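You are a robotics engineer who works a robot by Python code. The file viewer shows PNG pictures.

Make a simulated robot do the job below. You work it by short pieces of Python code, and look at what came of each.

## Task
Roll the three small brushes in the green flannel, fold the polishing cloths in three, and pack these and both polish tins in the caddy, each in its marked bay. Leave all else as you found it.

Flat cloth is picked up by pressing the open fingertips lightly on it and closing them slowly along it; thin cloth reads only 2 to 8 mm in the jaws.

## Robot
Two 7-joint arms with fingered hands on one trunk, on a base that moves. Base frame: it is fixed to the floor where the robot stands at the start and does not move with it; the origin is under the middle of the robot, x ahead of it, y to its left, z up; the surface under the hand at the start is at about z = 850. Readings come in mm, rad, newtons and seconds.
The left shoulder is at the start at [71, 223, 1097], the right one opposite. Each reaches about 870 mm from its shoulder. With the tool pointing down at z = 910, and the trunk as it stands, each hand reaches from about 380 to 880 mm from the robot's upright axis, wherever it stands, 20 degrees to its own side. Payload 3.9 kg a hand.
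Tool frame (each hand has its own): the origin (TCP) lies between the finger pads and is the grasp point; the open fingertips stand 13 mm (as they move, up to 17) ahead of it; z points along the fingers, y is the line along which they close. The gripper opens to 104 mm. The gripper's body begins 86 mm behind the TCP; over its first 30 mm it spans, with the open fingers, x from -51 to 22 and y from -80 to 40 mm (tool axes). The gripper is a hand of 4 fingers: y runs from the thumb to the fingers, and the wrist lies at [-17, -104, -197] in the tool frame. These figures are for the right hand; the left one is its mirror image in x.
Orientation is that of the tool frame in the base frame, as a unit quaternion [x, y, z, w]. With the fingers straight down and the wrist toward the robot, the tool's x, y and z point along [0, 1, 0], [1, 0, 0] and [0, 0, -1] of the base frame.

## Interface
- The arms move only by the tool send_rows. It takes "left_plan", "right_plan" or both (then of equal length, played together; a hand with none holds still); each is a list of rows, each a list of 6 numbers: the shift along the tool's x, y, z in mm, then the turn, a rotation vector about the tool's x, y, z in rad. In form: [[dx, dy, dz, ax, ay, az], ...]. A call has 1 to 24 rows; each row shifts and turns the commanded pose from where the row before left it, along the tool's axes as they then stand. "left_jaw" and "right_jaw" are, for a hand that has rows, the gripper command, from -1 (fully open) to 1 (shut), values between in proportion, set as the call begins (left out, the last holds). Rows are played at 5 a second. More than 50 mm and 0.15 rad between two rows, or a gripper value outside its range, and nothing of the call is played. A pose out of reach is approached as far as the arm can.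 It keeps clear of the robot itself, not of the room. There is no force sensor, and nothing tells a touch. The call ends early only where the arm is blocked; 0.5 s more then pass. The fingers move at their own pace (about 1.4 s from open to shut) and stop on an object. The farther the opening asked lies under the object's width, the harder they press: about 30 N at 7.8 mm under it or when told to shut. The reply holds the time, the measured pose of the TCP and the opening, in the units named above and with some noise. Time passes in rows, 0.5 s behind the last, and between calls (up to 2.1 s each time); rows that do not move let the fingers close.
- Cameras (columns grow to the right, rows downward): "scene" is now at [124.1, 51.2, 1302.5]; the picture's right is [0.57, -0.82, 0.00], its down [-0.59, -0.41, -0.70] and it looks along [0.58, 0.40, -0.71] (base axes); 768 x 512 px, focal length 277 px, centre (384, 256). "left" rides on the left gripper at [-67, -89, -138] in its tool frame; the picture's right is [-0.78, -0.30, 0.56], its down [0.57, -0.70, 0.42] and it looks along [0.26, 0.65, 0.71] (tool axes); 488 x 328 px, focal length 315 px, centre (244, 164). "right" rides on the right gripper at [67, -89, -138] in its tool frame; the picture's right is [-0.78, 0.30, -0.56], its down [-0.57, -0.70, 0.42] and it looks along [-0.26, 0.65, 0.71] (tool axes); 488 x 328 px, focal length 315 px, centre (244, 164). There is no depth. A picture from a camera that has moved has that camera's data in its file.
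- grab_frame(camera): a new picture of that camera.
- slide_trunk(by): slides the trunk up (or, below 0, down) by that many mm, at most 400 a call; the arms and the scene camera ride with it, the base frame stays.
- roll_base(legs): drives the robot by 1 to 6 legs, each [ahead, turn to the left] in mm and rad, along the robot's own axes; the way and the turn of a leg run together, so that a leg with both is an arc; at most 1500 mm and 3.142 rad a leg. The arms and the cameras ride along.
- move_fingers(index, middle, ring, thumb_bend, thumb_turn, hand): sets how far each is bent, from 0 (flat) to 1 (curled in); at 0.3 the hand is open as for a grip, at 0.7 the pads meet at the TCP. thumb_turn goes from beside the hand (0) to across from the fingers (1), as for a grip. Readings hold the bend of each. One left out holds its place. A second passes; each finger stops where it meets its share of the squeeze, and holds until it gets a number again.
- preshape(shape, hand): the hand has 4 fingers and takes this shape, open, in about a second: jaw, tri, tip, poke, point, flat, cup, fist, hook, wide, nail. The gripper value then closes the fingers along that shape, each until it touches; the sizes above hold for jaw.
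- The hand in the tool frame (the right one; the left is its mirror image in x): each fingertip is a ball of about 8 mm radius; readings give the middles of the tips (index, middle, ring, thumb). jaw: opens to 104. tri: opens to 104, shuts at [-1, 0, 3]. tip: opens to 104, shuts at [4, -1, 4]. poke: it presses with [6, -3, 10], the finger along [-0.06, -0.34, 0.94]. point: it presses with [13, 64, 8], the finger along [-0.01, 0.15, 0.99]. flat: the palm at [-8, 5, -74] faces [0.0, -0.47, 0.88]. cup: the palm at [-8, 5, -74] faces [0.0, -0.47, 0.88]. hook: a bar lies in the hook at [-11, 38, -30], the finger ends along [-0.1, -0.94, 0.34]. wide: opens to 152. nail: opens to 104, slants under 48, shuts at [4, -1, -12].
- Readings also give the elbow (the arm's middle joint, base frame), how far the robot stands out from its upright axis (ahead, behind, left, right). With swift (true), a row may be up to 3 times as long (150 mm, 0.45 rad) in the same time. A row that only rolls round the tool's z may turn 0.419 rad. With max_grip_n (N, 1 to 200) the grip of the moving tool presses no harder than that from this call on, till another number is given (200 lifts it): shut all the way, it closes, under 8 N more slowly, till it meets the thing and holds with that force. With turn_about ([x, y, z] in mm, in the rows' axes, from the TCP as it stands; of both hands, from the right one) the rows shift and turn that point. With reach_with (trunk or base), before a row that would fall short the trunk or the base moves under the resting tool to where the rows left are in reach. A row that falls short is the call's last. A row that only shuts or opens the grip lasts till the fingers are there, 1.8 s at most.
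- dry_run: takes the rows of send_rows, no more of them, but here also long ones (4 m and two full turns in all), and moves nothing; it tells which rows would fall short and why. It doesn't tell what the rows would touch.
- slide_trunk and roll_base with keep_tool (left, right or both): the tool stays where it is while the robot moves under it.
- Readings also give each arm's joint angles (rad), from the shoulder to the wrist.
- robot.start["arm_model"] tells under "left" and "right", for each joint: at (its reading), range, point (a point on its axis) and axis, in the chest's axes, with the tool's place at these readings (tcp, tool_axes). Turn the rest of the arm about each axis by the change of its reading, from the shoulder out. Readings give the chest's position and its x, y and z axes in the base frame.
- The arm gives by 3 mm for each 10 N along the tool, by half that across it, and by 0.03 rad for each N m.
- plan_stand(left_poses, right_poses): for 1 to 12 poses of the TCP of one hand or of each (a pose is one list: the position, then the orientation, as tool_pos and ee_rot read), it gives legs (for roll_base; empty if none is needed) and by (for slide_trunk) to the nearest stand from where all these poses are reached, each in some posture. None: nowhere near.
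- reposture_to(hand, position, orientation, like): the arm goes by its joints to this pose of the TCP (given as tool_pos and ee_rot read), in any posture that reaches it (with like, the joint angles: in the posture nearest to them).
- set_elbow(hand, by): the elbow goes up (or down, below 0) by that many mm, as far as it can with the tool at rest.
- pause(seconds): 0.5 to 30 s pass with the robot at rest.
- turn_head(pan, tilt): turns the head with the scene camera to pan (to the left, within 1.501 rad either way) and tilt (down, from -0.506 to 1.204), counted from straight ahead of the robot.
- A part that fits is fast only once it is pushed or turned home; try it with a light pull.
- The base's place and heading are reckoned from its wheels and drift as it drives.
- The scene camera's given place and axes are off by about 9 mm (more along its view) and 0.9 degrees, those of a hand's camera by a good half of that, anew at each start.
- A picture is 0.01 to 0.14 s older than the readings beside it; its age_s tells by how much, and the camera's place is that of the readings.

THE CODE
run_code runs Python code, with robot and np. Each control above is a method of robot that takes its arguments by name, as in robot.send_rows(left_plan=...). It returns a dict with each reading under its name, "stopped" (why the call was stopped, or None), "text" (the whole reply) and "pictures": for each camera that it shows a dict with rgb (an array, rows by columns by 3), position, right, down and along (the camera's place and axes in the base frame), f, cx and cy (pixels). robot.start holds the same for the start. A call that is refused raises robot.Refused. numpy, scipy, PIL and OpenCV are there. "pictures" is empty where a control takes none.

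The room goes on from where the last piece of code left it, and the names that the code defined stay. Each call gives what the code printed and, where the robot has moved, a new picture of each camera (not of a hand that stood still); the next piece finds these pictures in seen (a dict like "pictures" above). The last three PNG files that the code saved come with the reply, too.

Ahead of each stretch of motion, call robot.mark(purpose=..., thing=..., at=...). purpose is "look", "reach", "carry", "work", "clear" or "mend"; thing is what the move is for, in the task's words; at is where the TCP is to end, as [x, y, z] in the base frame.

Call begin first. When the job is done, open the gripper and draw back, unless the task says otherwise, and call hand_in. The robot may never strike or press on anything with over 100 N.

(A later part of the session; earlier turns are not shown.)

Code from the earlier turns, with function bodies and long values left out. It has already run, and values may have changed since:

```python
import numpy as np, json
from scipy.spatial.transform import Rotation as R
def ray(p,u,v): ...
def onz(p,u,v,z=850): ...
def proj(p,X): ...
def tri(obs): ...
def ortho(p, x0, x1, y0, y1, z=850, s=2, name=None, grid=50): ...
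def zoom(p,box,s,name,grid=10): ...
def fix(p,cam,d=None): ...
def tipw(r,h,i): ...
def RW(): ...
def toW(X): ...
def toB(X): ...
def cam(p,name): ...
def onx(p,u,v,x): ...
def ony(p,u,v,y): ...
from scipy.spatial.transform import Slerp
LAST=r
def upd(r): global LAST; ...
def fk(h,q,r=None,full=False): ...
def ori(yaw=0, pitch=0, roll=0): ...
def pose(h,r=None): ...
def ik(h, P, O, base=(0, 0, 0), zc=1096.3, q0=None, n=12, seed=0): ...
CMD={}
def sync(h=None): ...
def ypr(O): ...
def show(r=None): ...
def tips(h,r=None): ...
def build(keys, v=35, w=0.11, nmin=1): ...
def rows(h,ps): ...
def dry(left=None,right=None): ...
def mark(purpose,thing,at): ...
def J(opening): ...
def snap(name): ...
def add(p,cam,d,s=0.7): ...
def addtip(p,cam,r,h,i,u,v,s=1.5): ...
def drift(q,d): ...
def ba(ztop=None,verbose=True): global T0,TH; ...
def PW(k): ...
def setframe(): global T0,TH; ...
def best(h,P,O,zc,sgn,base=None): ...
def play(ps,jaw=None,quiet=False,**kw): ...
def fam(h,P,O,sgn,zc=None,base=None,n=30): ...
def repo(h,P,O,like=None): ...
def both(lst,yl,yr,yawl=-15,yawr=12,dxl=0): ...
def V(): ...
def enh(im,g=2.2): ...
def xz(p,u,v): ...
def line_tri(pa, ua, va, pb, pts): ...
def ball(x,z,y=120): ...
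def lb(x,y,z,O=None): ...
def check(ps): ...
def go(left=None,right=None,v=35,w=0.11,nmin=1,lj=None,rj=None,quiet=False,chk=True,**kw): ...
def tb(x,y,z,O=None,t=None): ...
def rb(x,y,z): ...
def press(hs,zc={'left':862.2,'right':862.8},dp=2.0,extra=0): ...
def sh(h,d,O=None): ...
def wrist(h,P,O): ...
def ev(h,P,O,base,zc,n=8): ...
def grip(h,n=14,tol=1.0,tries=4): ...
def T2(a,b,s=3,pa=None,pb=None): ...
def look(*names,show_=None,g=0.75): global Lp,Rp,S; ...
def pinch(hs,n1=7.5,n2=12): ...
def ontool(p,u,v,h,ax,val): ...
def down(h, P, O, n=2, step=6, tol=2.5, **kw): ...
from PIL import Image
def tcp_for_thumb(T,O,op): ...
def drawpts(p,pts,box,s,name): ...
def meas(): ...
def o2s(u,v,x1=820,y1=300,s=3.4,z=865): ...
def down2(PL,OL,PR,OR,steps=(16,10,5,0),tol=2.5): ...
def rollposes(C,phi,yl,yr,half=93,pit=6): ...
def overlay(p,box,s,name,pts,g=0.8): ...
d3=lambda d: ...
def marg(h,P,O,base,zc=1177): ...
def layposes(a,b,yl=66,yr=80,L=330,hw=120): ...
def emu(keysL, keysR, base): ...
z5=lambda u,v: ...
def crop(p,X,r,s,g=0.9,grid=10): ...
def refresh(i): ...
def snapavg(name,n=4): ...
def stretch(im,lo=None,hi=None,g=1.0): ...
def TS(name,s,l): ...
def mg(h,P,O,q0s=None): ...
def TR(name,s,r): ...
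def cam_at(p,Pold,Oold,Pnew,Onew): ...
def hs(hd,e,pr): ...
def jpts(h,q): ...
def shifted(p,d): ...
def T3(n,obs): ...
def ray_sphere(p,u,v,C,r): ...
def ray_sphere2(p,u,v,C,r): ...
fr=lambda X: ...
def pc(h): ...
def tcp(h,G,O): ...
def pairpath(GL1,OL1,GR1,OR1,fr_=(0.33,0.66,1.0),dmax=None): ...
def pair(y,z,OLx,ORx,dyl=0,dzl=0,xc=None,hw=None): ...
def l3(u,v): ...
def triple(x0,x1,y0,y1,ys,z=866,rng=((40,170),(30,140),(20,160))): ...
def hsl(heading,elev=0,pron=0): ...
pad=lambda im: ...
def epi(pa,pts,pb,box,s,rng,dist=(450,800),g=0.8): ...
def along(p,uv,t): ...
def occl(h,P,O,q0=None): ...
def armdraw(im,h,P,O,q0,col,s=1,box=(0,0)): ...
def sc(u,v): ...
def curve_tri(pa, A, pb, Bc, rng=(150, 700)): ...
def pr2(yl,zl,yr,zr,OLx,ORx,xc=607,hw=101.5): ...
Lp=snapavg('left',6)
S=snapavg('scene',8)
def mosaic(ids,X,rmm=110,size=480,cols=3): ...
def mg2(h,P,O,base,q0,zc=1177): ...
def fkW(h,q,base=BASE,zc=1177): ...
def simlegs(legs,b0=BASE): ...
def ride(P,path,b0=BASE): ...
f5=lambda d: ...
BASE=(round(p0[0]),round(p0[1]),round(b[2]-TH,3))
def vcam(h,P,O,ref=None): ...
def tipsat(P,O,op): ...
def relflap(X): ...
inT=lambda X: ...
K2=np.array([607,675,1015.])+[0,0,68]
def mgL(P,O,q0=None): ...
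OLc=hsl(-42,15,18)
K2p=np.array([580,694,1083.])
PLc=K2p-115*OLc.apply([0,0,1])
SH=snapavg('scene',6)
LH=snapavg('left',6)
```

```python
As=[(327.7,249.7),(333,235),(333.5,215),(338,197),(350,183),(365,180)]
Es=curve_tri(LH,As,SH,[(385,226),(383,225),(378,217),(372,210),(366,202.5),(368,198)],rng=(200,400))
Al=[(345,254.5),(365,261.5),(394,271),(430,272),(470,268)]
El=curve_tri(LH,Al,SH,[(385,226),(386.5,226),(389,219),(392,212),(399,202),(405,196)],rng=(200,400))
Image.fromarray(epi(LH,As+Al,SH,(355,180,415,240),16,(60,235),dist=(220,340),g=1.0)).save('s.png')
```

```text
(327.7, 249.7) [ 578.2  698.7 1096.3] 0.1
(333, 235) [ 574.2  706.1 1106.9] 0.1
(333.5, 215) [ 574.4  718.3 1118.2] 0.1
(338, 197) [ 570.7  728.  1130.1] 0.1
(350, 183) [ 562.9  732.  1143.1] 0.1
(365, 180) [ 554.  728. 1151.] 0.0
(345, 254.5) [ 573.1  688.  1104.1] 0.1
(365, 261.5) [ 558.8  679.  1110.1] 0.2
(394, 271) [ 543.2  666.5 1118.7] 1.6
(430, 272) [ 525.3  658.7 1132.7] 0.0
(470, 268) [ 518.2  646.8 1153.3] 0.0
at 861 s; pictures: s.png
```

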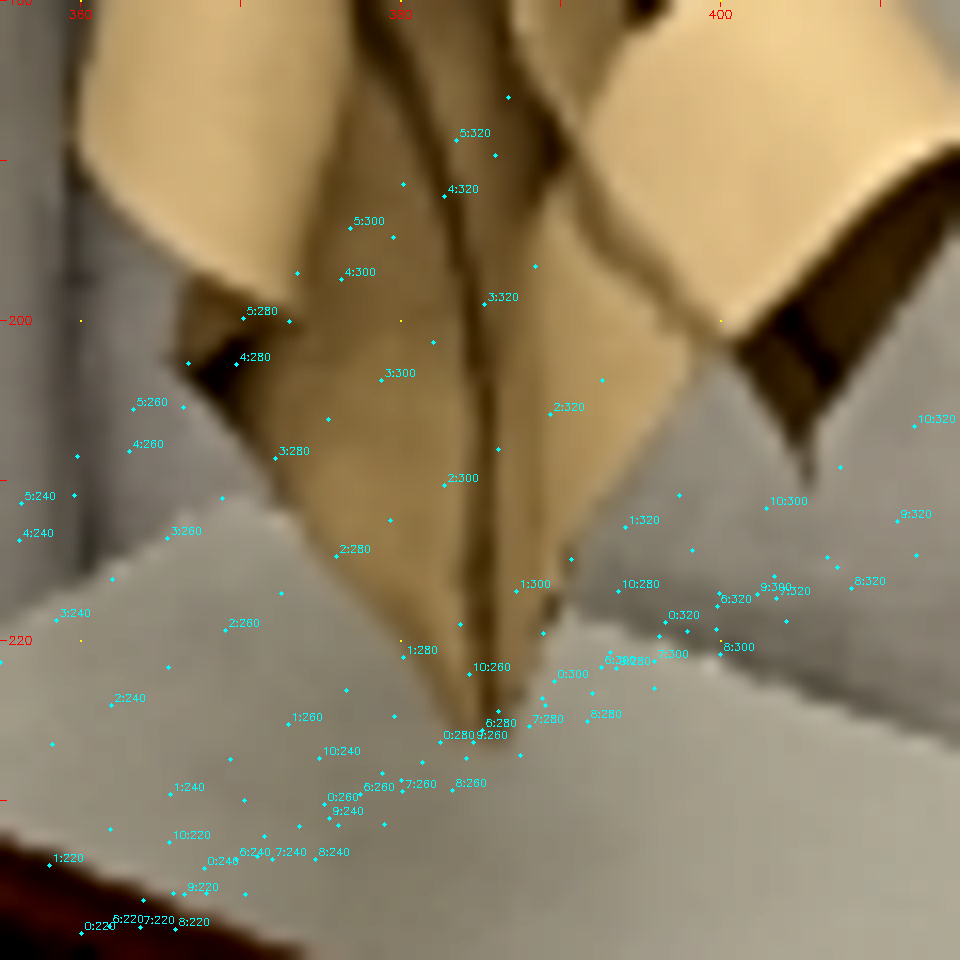

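```python
for yaw,pit,rol in ((110,42,0),(120,42,0),(128,42,0),(128,30,0),(135,42,0)):
    print(yaw,pit); P0,O0=CMD['right']; O1=ori(yaw,pit,rol); sl=Slerp([0,1],R.concatenate([O0,O1]))
    dry(None,[(P0+(np.array([565,668,1370.])-P0)*f,sl(f)) for f in np.linspace(0.125,1,8)])
    print(mg2('right',(565,668,1370),O1,BASE,LAST['right_joint angles']),mg2('right',(565,668,1370),O1,BASE,[1.5,1.8,-1.5,1.2,0.5,1,1.5]))
```

```text
110 42
every row is in reach
[(np.float64(0.03), [-1.0, 2.2, 1.5, 1.3, 2.8, -0.9, -0.8], [496.0, 188.0, 1329.0])] [(np.float64(0.91), [1.7, 1.7, -1.4, 1.4, -0.2, 0.9, 2.1], [527.0, 190.0, 1298.0])]
120 42
every row is in reach
[] [(np.float64(0.92), [1.7, 1.5, -1.5, 1.3, -0.1, 1.1, 2.0], [532.0, 220.0, 1299.0])]
128 42
right hand would fall short: row 7, 8 (row 7: joint 1, 5 at its end (1 is at the shoulder); short by 2.0 mm and 0.087 rad; another posture of the arm reaches the last pose; with reach_with the robot looks for a place from which the rows are in reach)
[] [(np.float64(0.73), [1.7, 1.4, -1.5, 1.1, -0.0, 1.3, 1.9], [534.0, 251.0, 1299.0])]
128 30
every row is in reach
[] [(np.float64(0.57), [1.8, 1.3, -1.5, 0.9, -0.2, 1.4, 2.0], [526.0, 280.0, 1316.0])]
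135 42
right hand would fall short: row 6, 7, 8 (row 6: joint 1, 5 at its end (1 is at the shoulder); short by 2.0 mm and 0.087 rad; another posture of the arm reaches the last pose; with reach_with the robot looks for a place from which the rows are in reach)
[] [(np.float64(0.56), [1.7, 1.3, -1.5, 0.9, 0.0, 1.5, 1.8], [533.0, 283.0, 1298.0])]
at 861 s; pictures: scene
```

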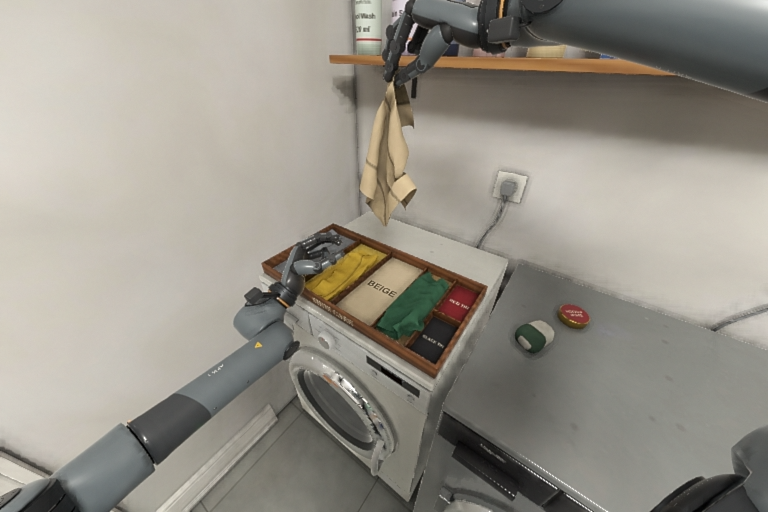

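```python
mark('work','beige polishing cloth',(567,668,1370))
go(right=[(np.array([567,668,1370.]),ori(119,35))],v=12,w=0.06)
```

```text
left [ 493.8  767.7 1054.1] ypr [-80.6 131.1 -66.7] err [-3.7 -0.7  0.9] open 22.6 tri bend [0.61, 0.6, 0.95, 0.61, 1.0] 
    q [ 0.86  0.39 -1.08  1.23  0.7   0.58  1.75] elb [ -28.  701. 1014.]
right [ 566.6  668.5 1369.3] ypr [ 1.19e+02  3.49e+01 -1.00e-01] err [-0.4  0.5 -0.7] open 0.2 fingers bend [0.68, 0.6, 1.0, 0.7, 1.0] 
    q [-1.01  2.42  1.52  1.02  2.88 -1.2  -0.85] elb [ 492.  239. 1341.]
t 863.8 base [ 30. 292.] 1.006 chest z 1177.0
at 864 s; pictures: scene, right
```

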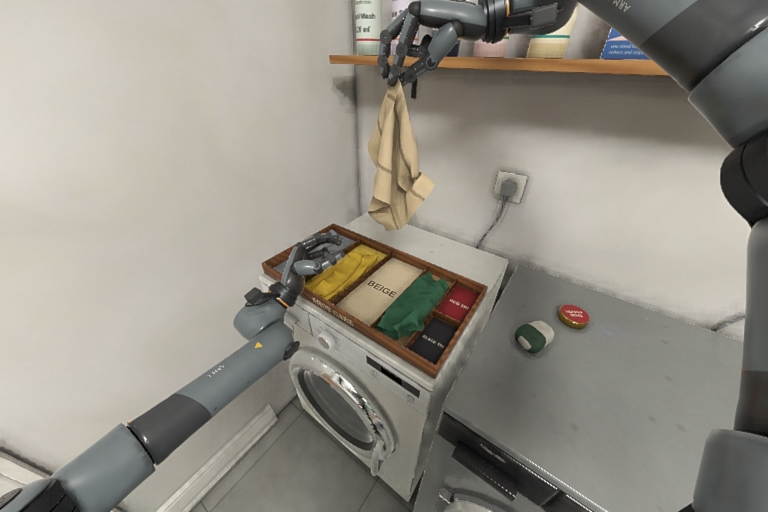

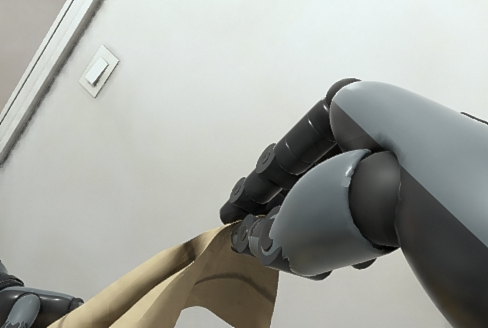

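```python
SH=snapavg('scene',6); LH=snapavg('left',6); look('left')
Image.fromarray(stretch(zoom(SH,(320,70,450,260),6,None,grid=5),30,235,1.0)).save('s.png')
```

```text
at 864 s; pictures: l.png, s.png
```

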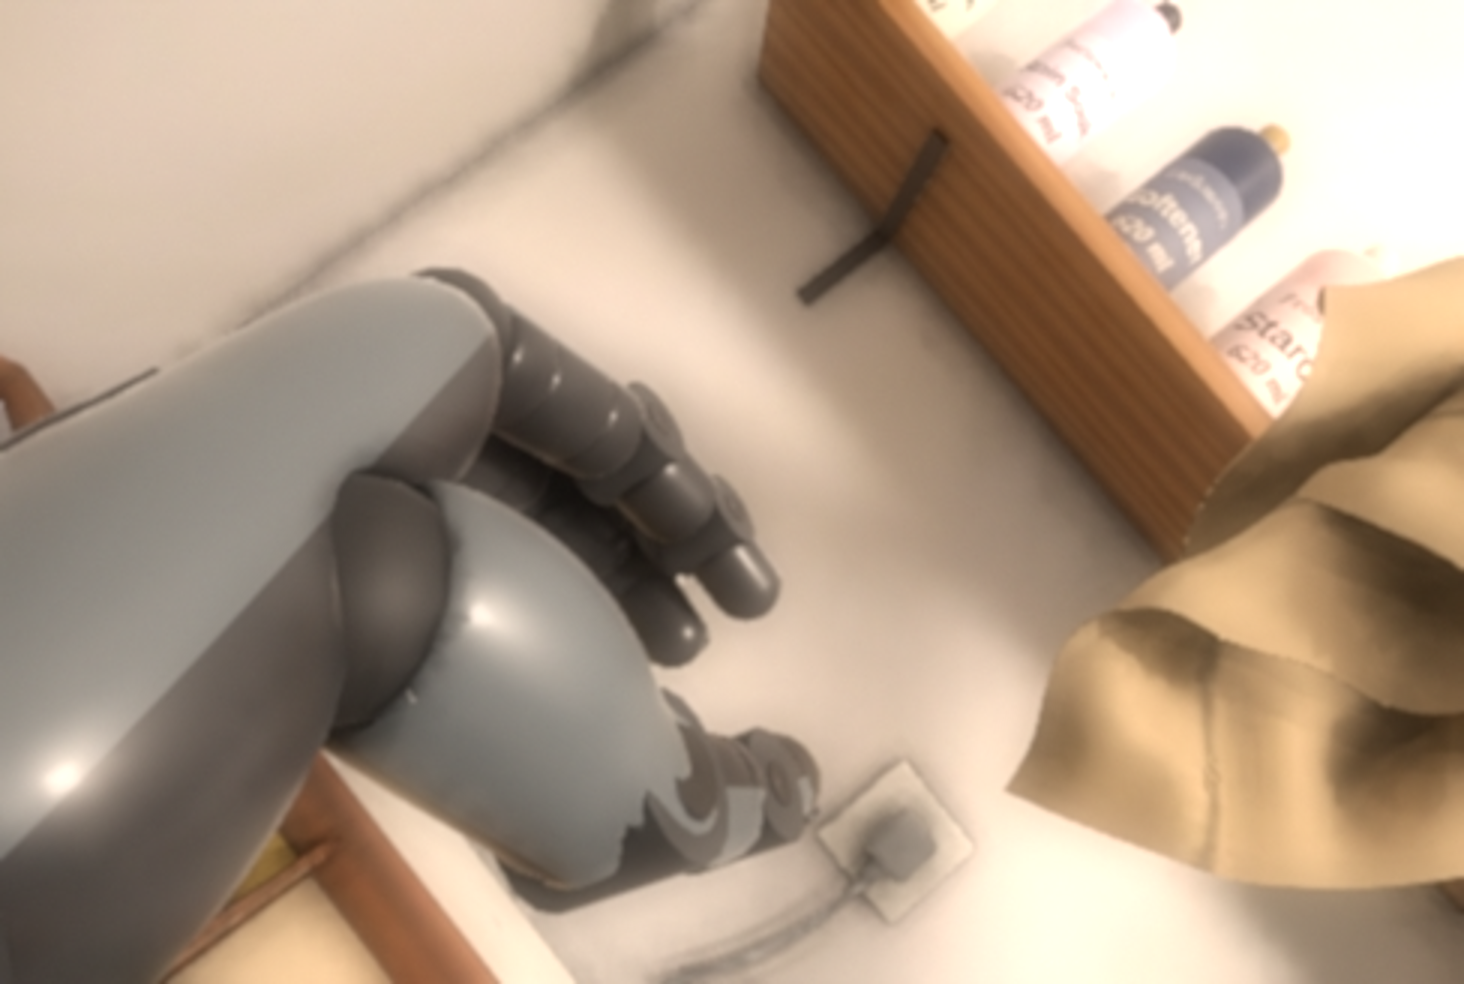

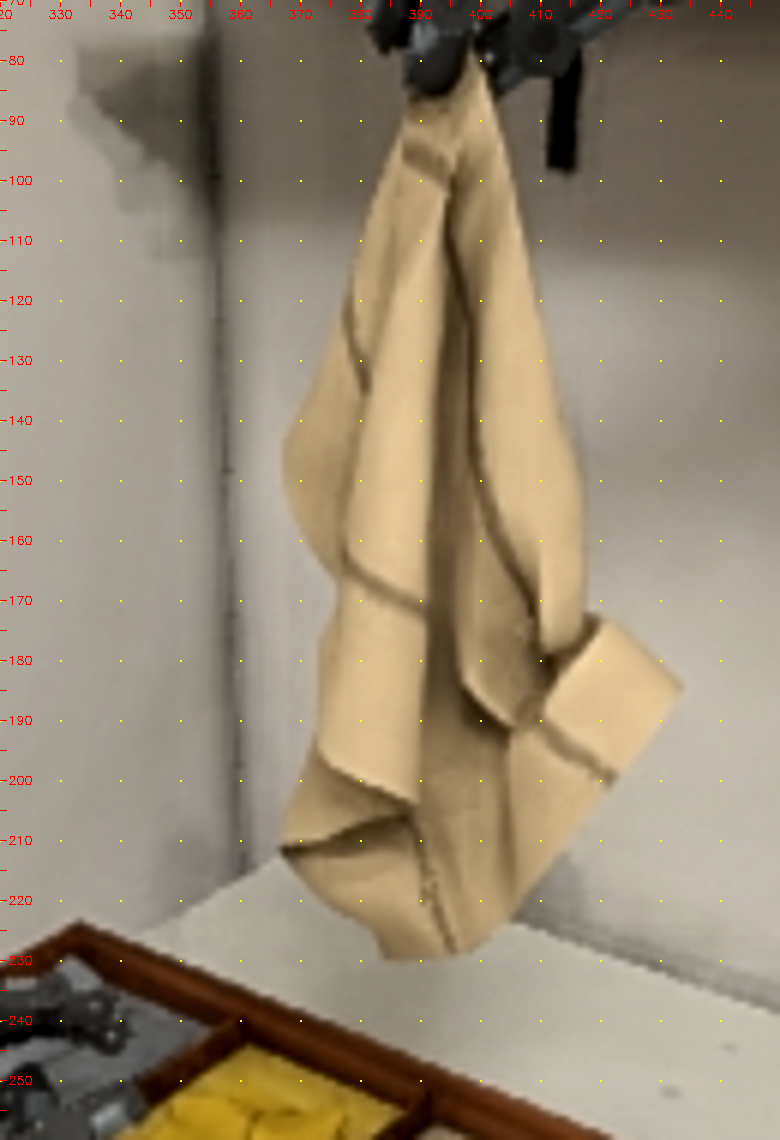

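```python
K2,e=tri([(LH,335.5,263.3),(SH,384,229.7)]); print(K2.round(1),e)
As=[(342,252),(346.5,237),(352,218),(362,207),(375,202)]
Es=curve_tri(LH,As,SH,[(384,229.7),(382,225),(375,220),(370,215),(366.5,211.5),(375,210),(387,205)],rng=(200,400))
Al=[(355,271),(380,283),(405,292),(445,296)]
El=curve_tri(LH,Al,SH,[(384,229.7),(390,230),(396,228.8),(402,226),(408,219),(422,201)],rng=(200,400))
X,e=tri([(LH,405,292),(SH,396,228.8)]); print(X.round(1),e)
es=Es[1]-K2; es/=np.linalg.norm(es); el=X-K2; el/=np.linalg.norm(el); nf=np.cross(es,el); nf/=np.linalg.norm(nf); C=K2
print(es.round(2),el.round(2),nf.round(2),np.degrees(np.arccos(es@el)))
for a in ((-45,15,18),(-50,15,25),(-50,20,35),(-55,15,35),(-45,25,40)):
    O=hsl(*a); print(a,'es',O.inv().apply(es).round(2),'el',O.inv().apply(el).round(2),'n',O.inv().apply(nf).round(2),mgL(K2+[0,0,18],O))
```

```text
[ 567.3  690.7 1093.1] [array([ 0.1, -1.3]), array([0.2, 0.4])]
(342, 252) [ 565.5  693.9 1101.9] 0.1
(346.5, 237) [ 560.7  702.  1111.5] 0.1
(352, 218) [ 553.9  712.4 1122.9] 0.0
(362, 207) [ 546.9  715.7 1132.4] 0.1
(375, 202) [ 543.8  713.1 1141.7] 0.0
(355, 271) [ 563.9  676.6 1100.1] 0.1
(380, 283) [ 562.9  657.1 1109.4] 0.4
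(405, 292) [ 548.6  647.  1116.5] 1.7
(445, 296) [ 530.5  636.9 1131.9] 0.2
[ 548.9  648.1 1117.9] [array([ 0.1, -2.4]), array([0.3, 0.8])]
[-0.29  0.5   0.81] [-0.35 -0.81  0.47] [ 0.9  -0.15  0.41] 85.3232953189567
(-45, 15, 18) es [-0.84  0.43 -0.33] el [-0.61 -0.67  0.44] n [-0.03  0.57  0.82] [(np.float64(0.58), [1.0, 0.2, -1.0, 1.2, 0.7, 0.4, 1.7], [31.0, 680.0, 1025.0])]
(-50, 15, 25) es [-0.81  0.48 -0.34] el [-0.65 -0.57  0.5 ] n [0.05 0.63 0.77] [(np.float64(0.56), [1.1, 0.2, -1.1, 1.0, 0.7, 0.6, 1.7], [51.0, 682.0, 1047.0])]
(-50, 20, 35) es [-0.73  0.63 -0.26] el [-0.7  -0.47  0.53] n [0.22 0.57 0.79] [(np.float64(0.41), [1.1, 0.0, -1.1, 0.8, 0.7, 0.9, 1.7], [82.0, 652.0, 1046.0])]
(-55, 15, 35) es [-0.74  0.58 -0.35] el [-0.71 -0.42  0.57] n [0.18 0.67 0.72] [(np.float64(0.42), [1.2, 0.0, -1.2, 0.7, 0.7, 1.0, 1.8], [90.0, 658.0, 1066.0])]
(-45, 25, 40) es [-0.65  0.74 -0.16] el [-0.75 -0.44  0.49] n [0.29 0.45 0.85] [(np.float64(0.3), [1.1, -0.1, -1.0, 0.7, 0.7, 1.0, 1.5], [96.0, 626.0, 1038.0])]
at 864 s; pictures: none, as the robot has not moved
```

```python
def twist(O,es,nf,inner):
    n=O.inv().apply(nf); n=n*np.sign(n[1]); ax=np.cross(n,[0,1,0]); ang=np.arccos(n[1])
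    e=R.from_rotvec(ax/np.linalg.norm(ax)*ang).apply(O.inv().apply(es))
    return round(np.degrees(ang)),round(np.degrees(np.arctan2(e[2],e[0]*inner)))
for hd in (-50,-58,-65):
    for elv in (5,18,30):
        for pr in (10,25):
            O=hsl(hd,elv,pr); r=mgL(K2+[-10,-5,20],O)
            print(hd,elv,pr,twist(O,es,nf,-1),r[0][0] if r else None,(K2+[-10,-5,20]+O.apply([17,-104,-197])).round())
```

```text
-50 5 10 (50, -37) 0.78 [ 357.  770. 1061.]
-50 5 25 (47, -44) 0.69 [ 368.  776. 1037.]
-50 18 10 (52, -25) 0.66 [ 368.  757. 1019.]
-50 18 25 (52, -32) 0.56 [382. 759. 996.]
-50 30 10 (54, -13) 0.55 [383. 739. 984.]
-50 30 25 (57, -21) 0.43 [400. 738. 963.]
-58 5 10 (43, -35) 0.77 [ 371.  797. 1061.]
-58 5 25 (40, -40) 0.66 [ 382.  802. 1037.]
-58 18 10 (45, -22) 0.66 [ 379.  783. 1019.]
-58 18 25 (45, -28) 0.54 [394. 783. 996.]
-58 30 10 (47, -10) 0.55 [392. 763. 984.]
-58 30 25 (50, -17) 0.4 [409. 759. 963.]
-65 5 10 (37, -32) 0.67 [ 386.  819. 1061.]
-65 5 25 (33, -37) 0.56 [ 398.  822. 1037.]
-65 18 10 (39, -20) 0.6 [ 393.  804. 1019.]
-65 18 25 (39, -25) 0.43 [407. 802. 996.]
-65 30 10 (41, -8) 0.49 [402. 782. 984.]
-65 30 25 (44, -13) 0.24 [419. 777. 963.]
at 864 s; pictures: none, as the robot has not moved
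```

```python
OLc=hsl(-62,26,10); print(twist(OLc,es,nf,-1))
G=K2+16*es+16*el+2*nf; PLc=G-OLc.apply([0,-1,3.5]); print(G.round(1),PLc.round(1))
inL=lambda X:OLc.inv().apply(np.array(X)-PLc).round(1)
print('K2',inL(K2)); print('short',inL(Es)); print('long',inL(El))
pre=PLc+OLc.apply([4,5,-42])
dry([(pre,OLc),(PLc,OLc)],None); print(pre.round())
```

```text
(43, -13)
[ 558.9  685.4 1114.5] [ 558.2  688.8 1113.1]
K2 [20.4  5.5 -6.5]
short [[ 10.9   7.   -5.9]
 [ -1.7   8.9 -10.2]
 [-17.3  10.4 -16.3]
 [-29.2   7.9 -17.7]
 [-37.7   5.3 -12.8]]
long [[ 17.2  -3.7   6.3]
 [ 14.4 -13.5  25.5]
 [  6.  -29.6  30.6]
 [-11.  -47.6  37.7]]
every row is in reach
[ 546.  724. 1092.]
at 864 s; pictures: scene
```

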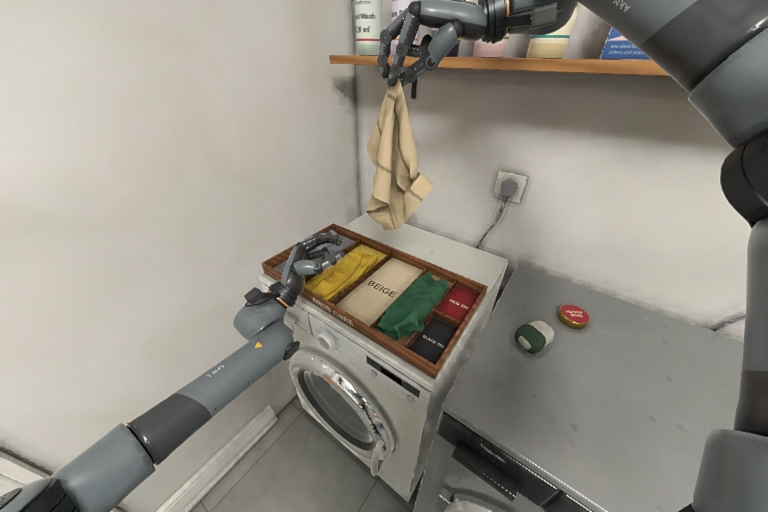

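```python
mark('reach','beige polishing cloth',PLc)
go(left=[(pre,OLc)],v=16,w=0.08,lj=J(30))
LH2=snapavg('left',3); SH2=snapavg('scene',3)
pp={'K2':K2,'G':G,'s0':Es[0],'s1':Es[1],'s2':Es[2],'l0':El[0]}
overlay(LH2,(180,120,400,320),5,'l.png',pp)
overlay(SH2,(330,180,430,270),10,'s.png',pp)
```

```text
left [ 543.5  723.8 1093.2] ypr [-129.8  160.3  -62.4] err [-2.6  0.2  1.3] open 27.4 tri bend [0.58, 0.59, 0.95, 0.6, 1.0] 
    q [ 1.18  0.16 -1.39  0.76  0.75  0.96  2.33] elb [  67.  686. 1075.]
right [ 566.8  668.  1370.6] ypr [119.1  34.9  -0. ] err [-0.2  0.   0.6] open 0.2 fingers bend [0.68, 0.6, 1.0, 0.7, 1.0] 
    q [-1.    2.42  1.52  1.02  2.88 -1.2  -0.85] elb [ 493.  238. 1344.]
t 866.1 base [ 30. 292.] 1.006 chest z 1177.0
at 867 s; pictures: scene, left, l.png, s.png
```

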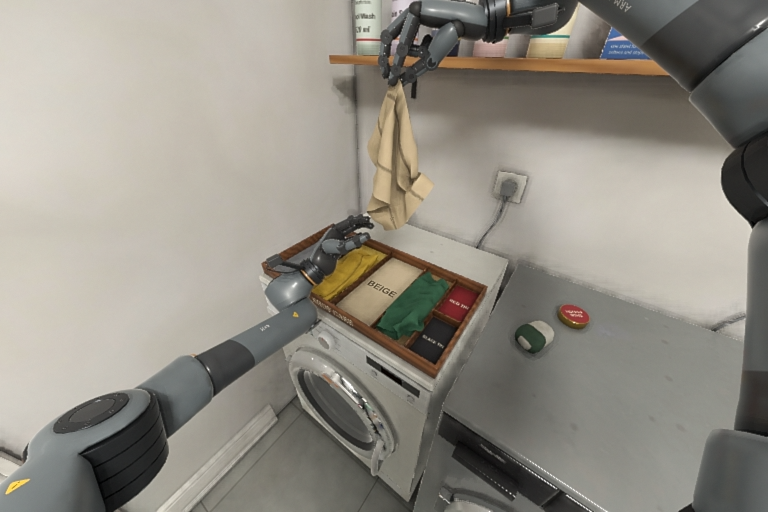

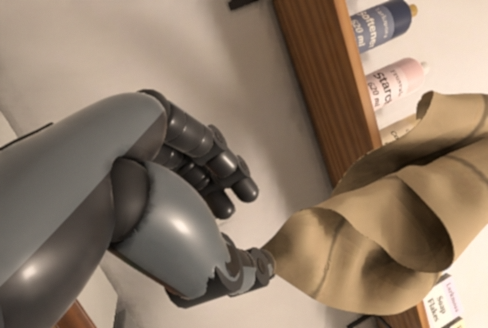

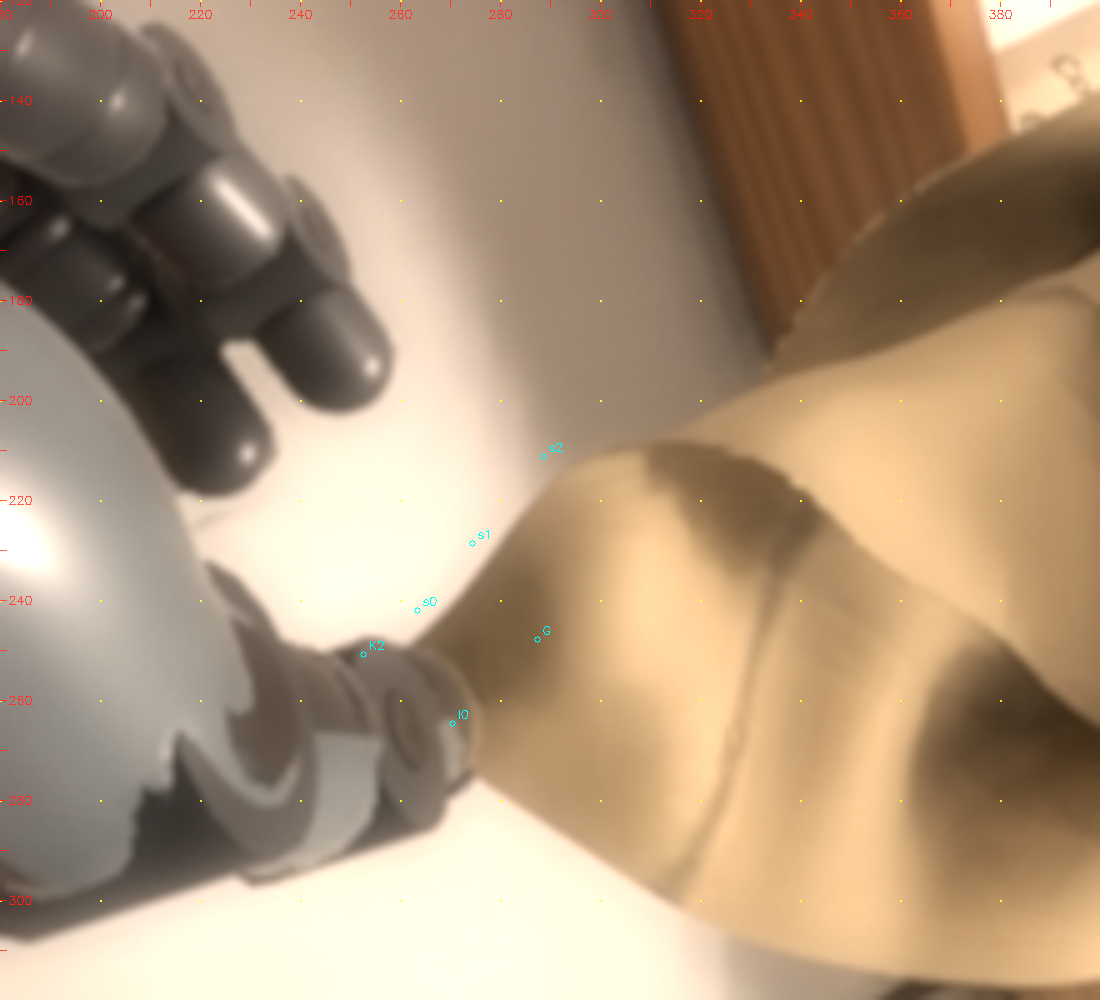

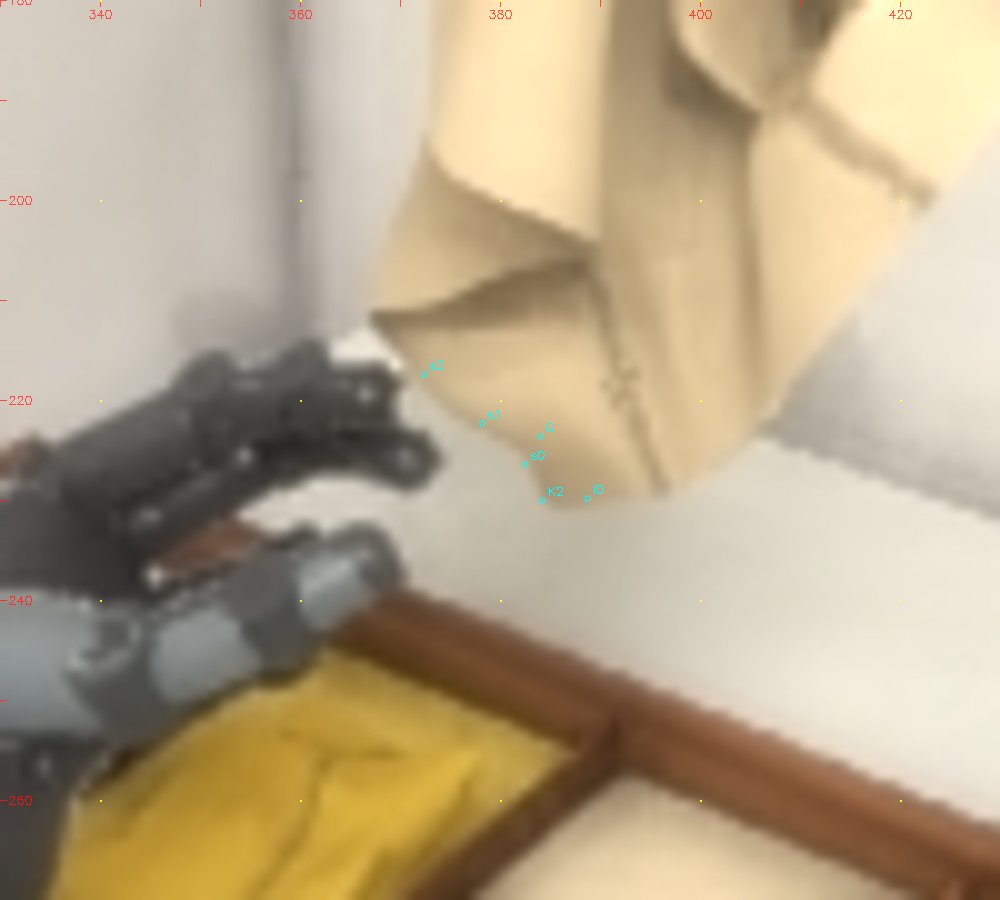

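```python
PLg=PLc+OLc.apply([1,-2.5,0])+[2.6,-0.2,-1.3]
go(left=[(PLg+OLc.apply([1,5,-6]),OLc),(PLg,OLc)],v=12,nmin=4)
look('left','scene'); l0,s0=Lp,S
grip('left',15)
look('left','scene')
Image.fromarray(np.hstack([enh(zoom(l0,(180,140,340,320),4.5,None),0.85),enh(zoom(Lp,(180,140,340,320),4.5,None),0.85)])).save('l.png')
Image.fromarray(np.hstack([enh(zoom(s0,(345,180,425,260),9,None),0.9),enh(zoom(S,(345,180,425,260),9,None),0.9)])).save('s.png')
```

```text
left [ 558.3  686.6 1109.8] ypr [-129.7  160.4  -62.5] err [-0.8 -0.3 -0.7] open 27.4 tri bend [0.58, 0.59, 0.95, 0.6, 1.0] 
    q [ 1.15  0.18 -1.31  0.93  0.75  0.81  2.24] elb [  62.  692. 1068.]
right [ 566.6  668.  1370.6] ypr [119.1  34.9  -0. ] err [-0.4  0.   0.6] open 0.2 fingers bend [0.68, 0.6, 1.0, 0.7, 1.0] 
    q [-1.    2.42  1.52  1.02  2.88 -1.2  -0.85] elb [ 493.  238. 1344.]
t 868.0 base [ 30. 292.] 1.006 chest z 1177.0
open 0.2 [0.69, 0.71, 0.95, 0.7, 1.0] 869.5
at 871 s; pictures: scene, left, l.png, s.png
```

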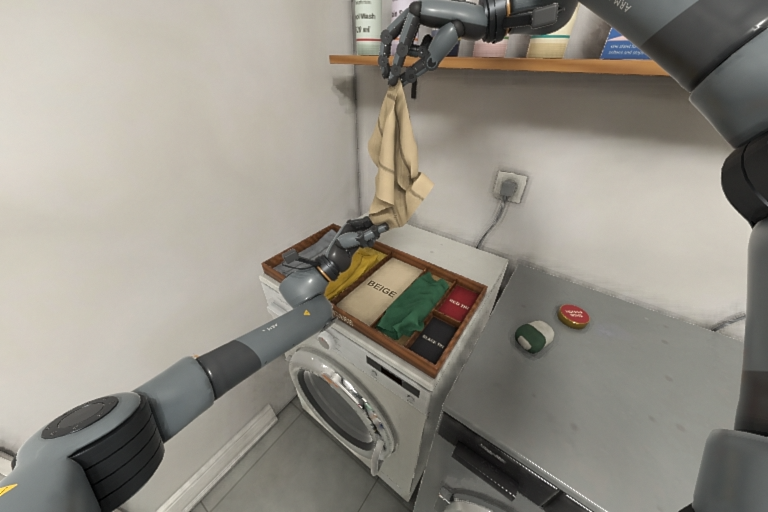

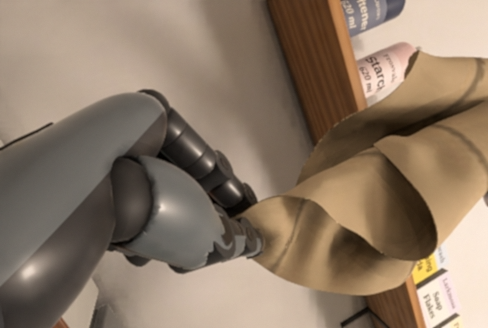

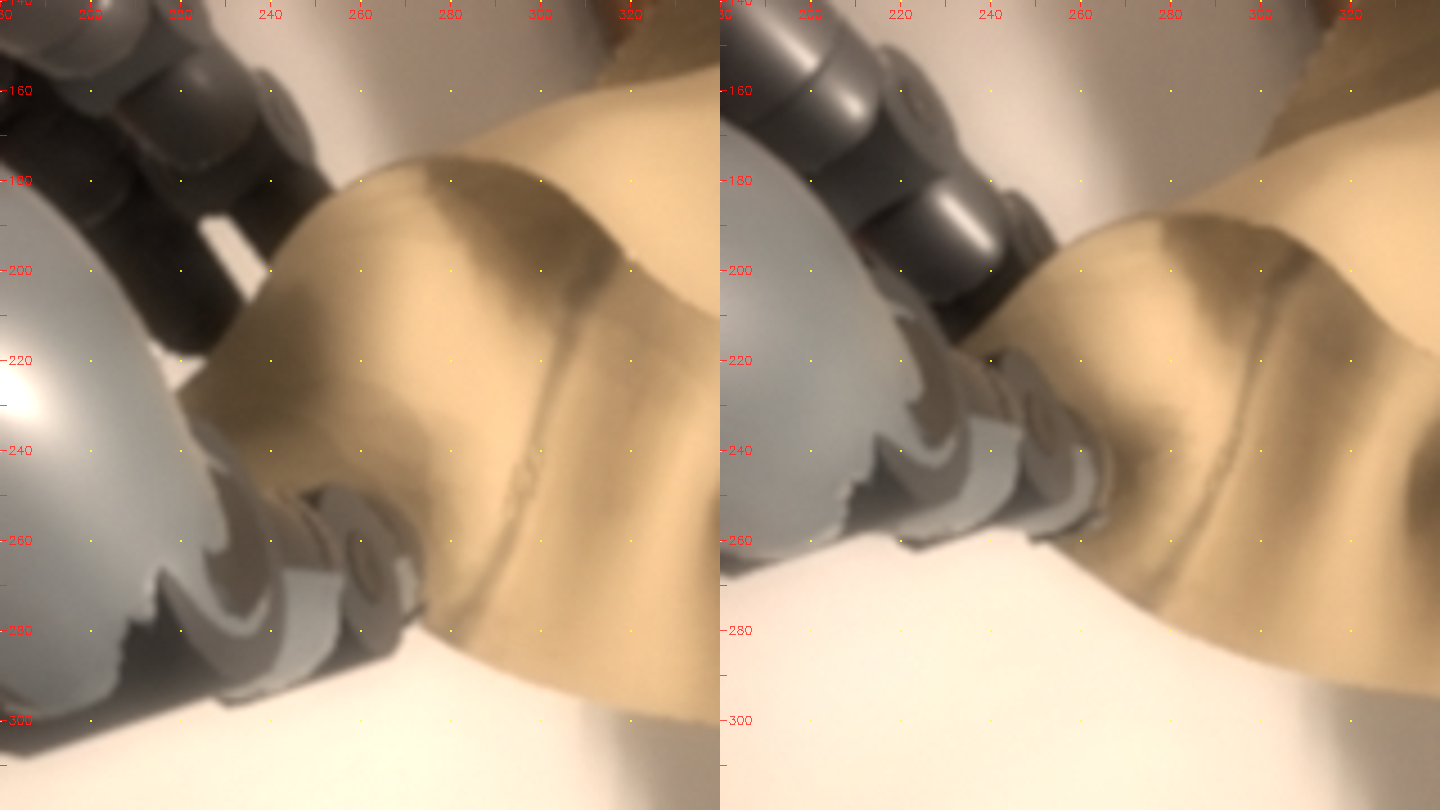

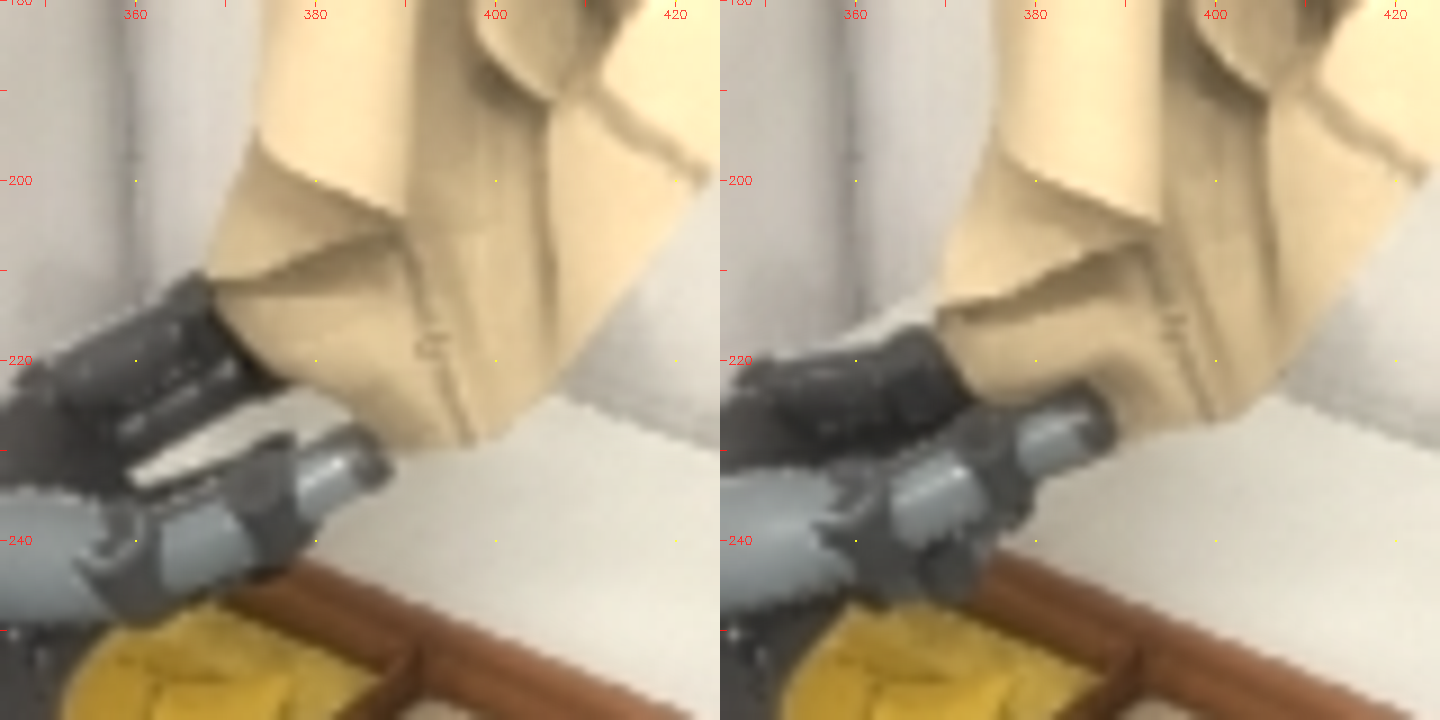

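```python
OL0=CMD['left'][1]; OL1=ori(15,42); sl=Slerp([0,1],R.concatenate([OL0,OL1]))
kl=[(np.array([545,715,1150.]),sl(0.33)),(np.array([540,735,1230.]),sl(0.7)),(np.array([545,735,1305.]),OL1)]
kr=[(np.array([595,605,1335.]),ori(105,38)),(np.array([620,560,1310.]),ori(92,41)),(np.array([632,540,1290.]),ori(82,42))]
print(np.degrees((OL0.inv()*OL1).magnitude()))
for (P_,O_) in kl: print((P_+O_.apply([17,-104,-197])).round(),(P_+O_.apply([-67,-89,-138])).round(),O_.apply([-1,0,0]).round(2))
dry(kl,kr)
for hd in (95,110,125):
    Oh=hs(hd,8,18); Ph=np.array([555,720,1090.]); z=Oh.apply([0,0,1])
    print(hd,z.round(2),Oh.apply([1,0,0]).round(2),(Ph+Oh.apply([-17,-104,-197])).round(),mg2('right',Ph,Oh,BASE,[0.2,1.1,-0.3,2.0,-0.5,0.3,0.5]),mg2('right',Ph-120*z,Oh,BASE,[0.2,1.1,-0.3,2.0,-0.5,0.3,0.5]))
    dry(None,kr+[(Ph-140*z+[0,0,40],Oh),(Ph,Oh)])
```

```text
112.55883147339436
[ 348.  816. 1118.] [ 377.  751. 1194.] [-0.23 -0.32  0.92]
[ 326.  776. 1280.] [ 382.  690. 1296.] [ 0.04 -0.85  0.52]
[ 339.  697. 1382.] [ 409.  629. 1348.] [ 0.26 -0.97  0.  ]
every row is in reach
95 [-0.09  0.99  0.14] [-0.3  -0.16  0.94] [ 478.  524. 1015.] [(np.float64(0.23), [0.1, -0.2, 0.0, 2.0, 0.2, -0.2, 1.0], [240.0, 299.0, 895.0])] [(np.float64(0.24), [-0.3, 0.1, 0.0, 2.3, 0.4, -0.1, 1.2], [253.0, 170.0, 893.0])]
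every row is in reach
110 [-0.34  0.93  0.14] [-0.25 -0.23  0.94] [ 531.  511. 1015.] [(np.float64(0.54), [0.1, 0.4, -0.1, 2.0, 0.4, -0.1, 1.4], [366.0, 222.0, 908.0])] [(np.float64(0.44), [-0.2, 0.7, -0.0, 2.1, 0.6, 0.1, 1.5], [392.0, 102.0, 955.0])]
every row is in reach
125 [-0.57  0.81  0.14] [-0.18 -0.29  0.94] [ 586.  512. 1015.] [(np.float64(0.67), [0.2, 0.9, -0.3, 1.8, 0.6, 0.2, 1.7], [472.0, 182.0, 988.0])] [(np.float64(0.74), [-0.0, 1.1, -0.3, 1.8, 0.6, 0.5, 1.9], [486.0, 111.0, 1047.0])]
every row is in reach
at 871 s; pictures: scene
```

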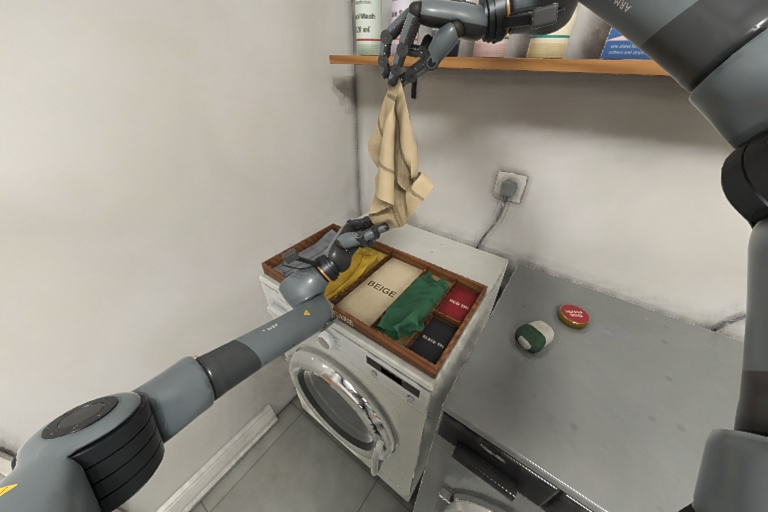

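```python
mark('work','beige polishing cloth',kl[-1][0])
go(left=kl,right=kr,v=22,w=0.1)
look('scene','left','right')
Image.fromarray(enh(zoom(S,(280,60,560,300),4.5,None),0.9)).save('s.png')
```

```text
left [ 544.4  733.  1305.6] ypr [15.4 42.   0.3] err [-0.6 -2.   0.6] open 0.2 tri bend [0.7, 0.72, 1.0, 0.7, 1.0] 
    q [ 2.25  0.72 -1.92  1.54  0.52 -0.26  1.88] elb [ -10.  685. 1394.]
right [ 633.   540.6 1288.8] ypr [82.1 42.  -0.2] err [ 1.   0.6 -1.2] open 0.2 fingers bend [0.68, 0.6, 1.0, 0.7, 1.0] 
    q [-0.84  1.61  1.31  2.04  2.01 -0.58 -0.08] elb [ 473.   39. 1234.]
t 875.5 base [ 30. 292.] 1.006 chest z 1176.6
at 877 s; pictures: scene, right, left, l.png, r.png, s.png
```

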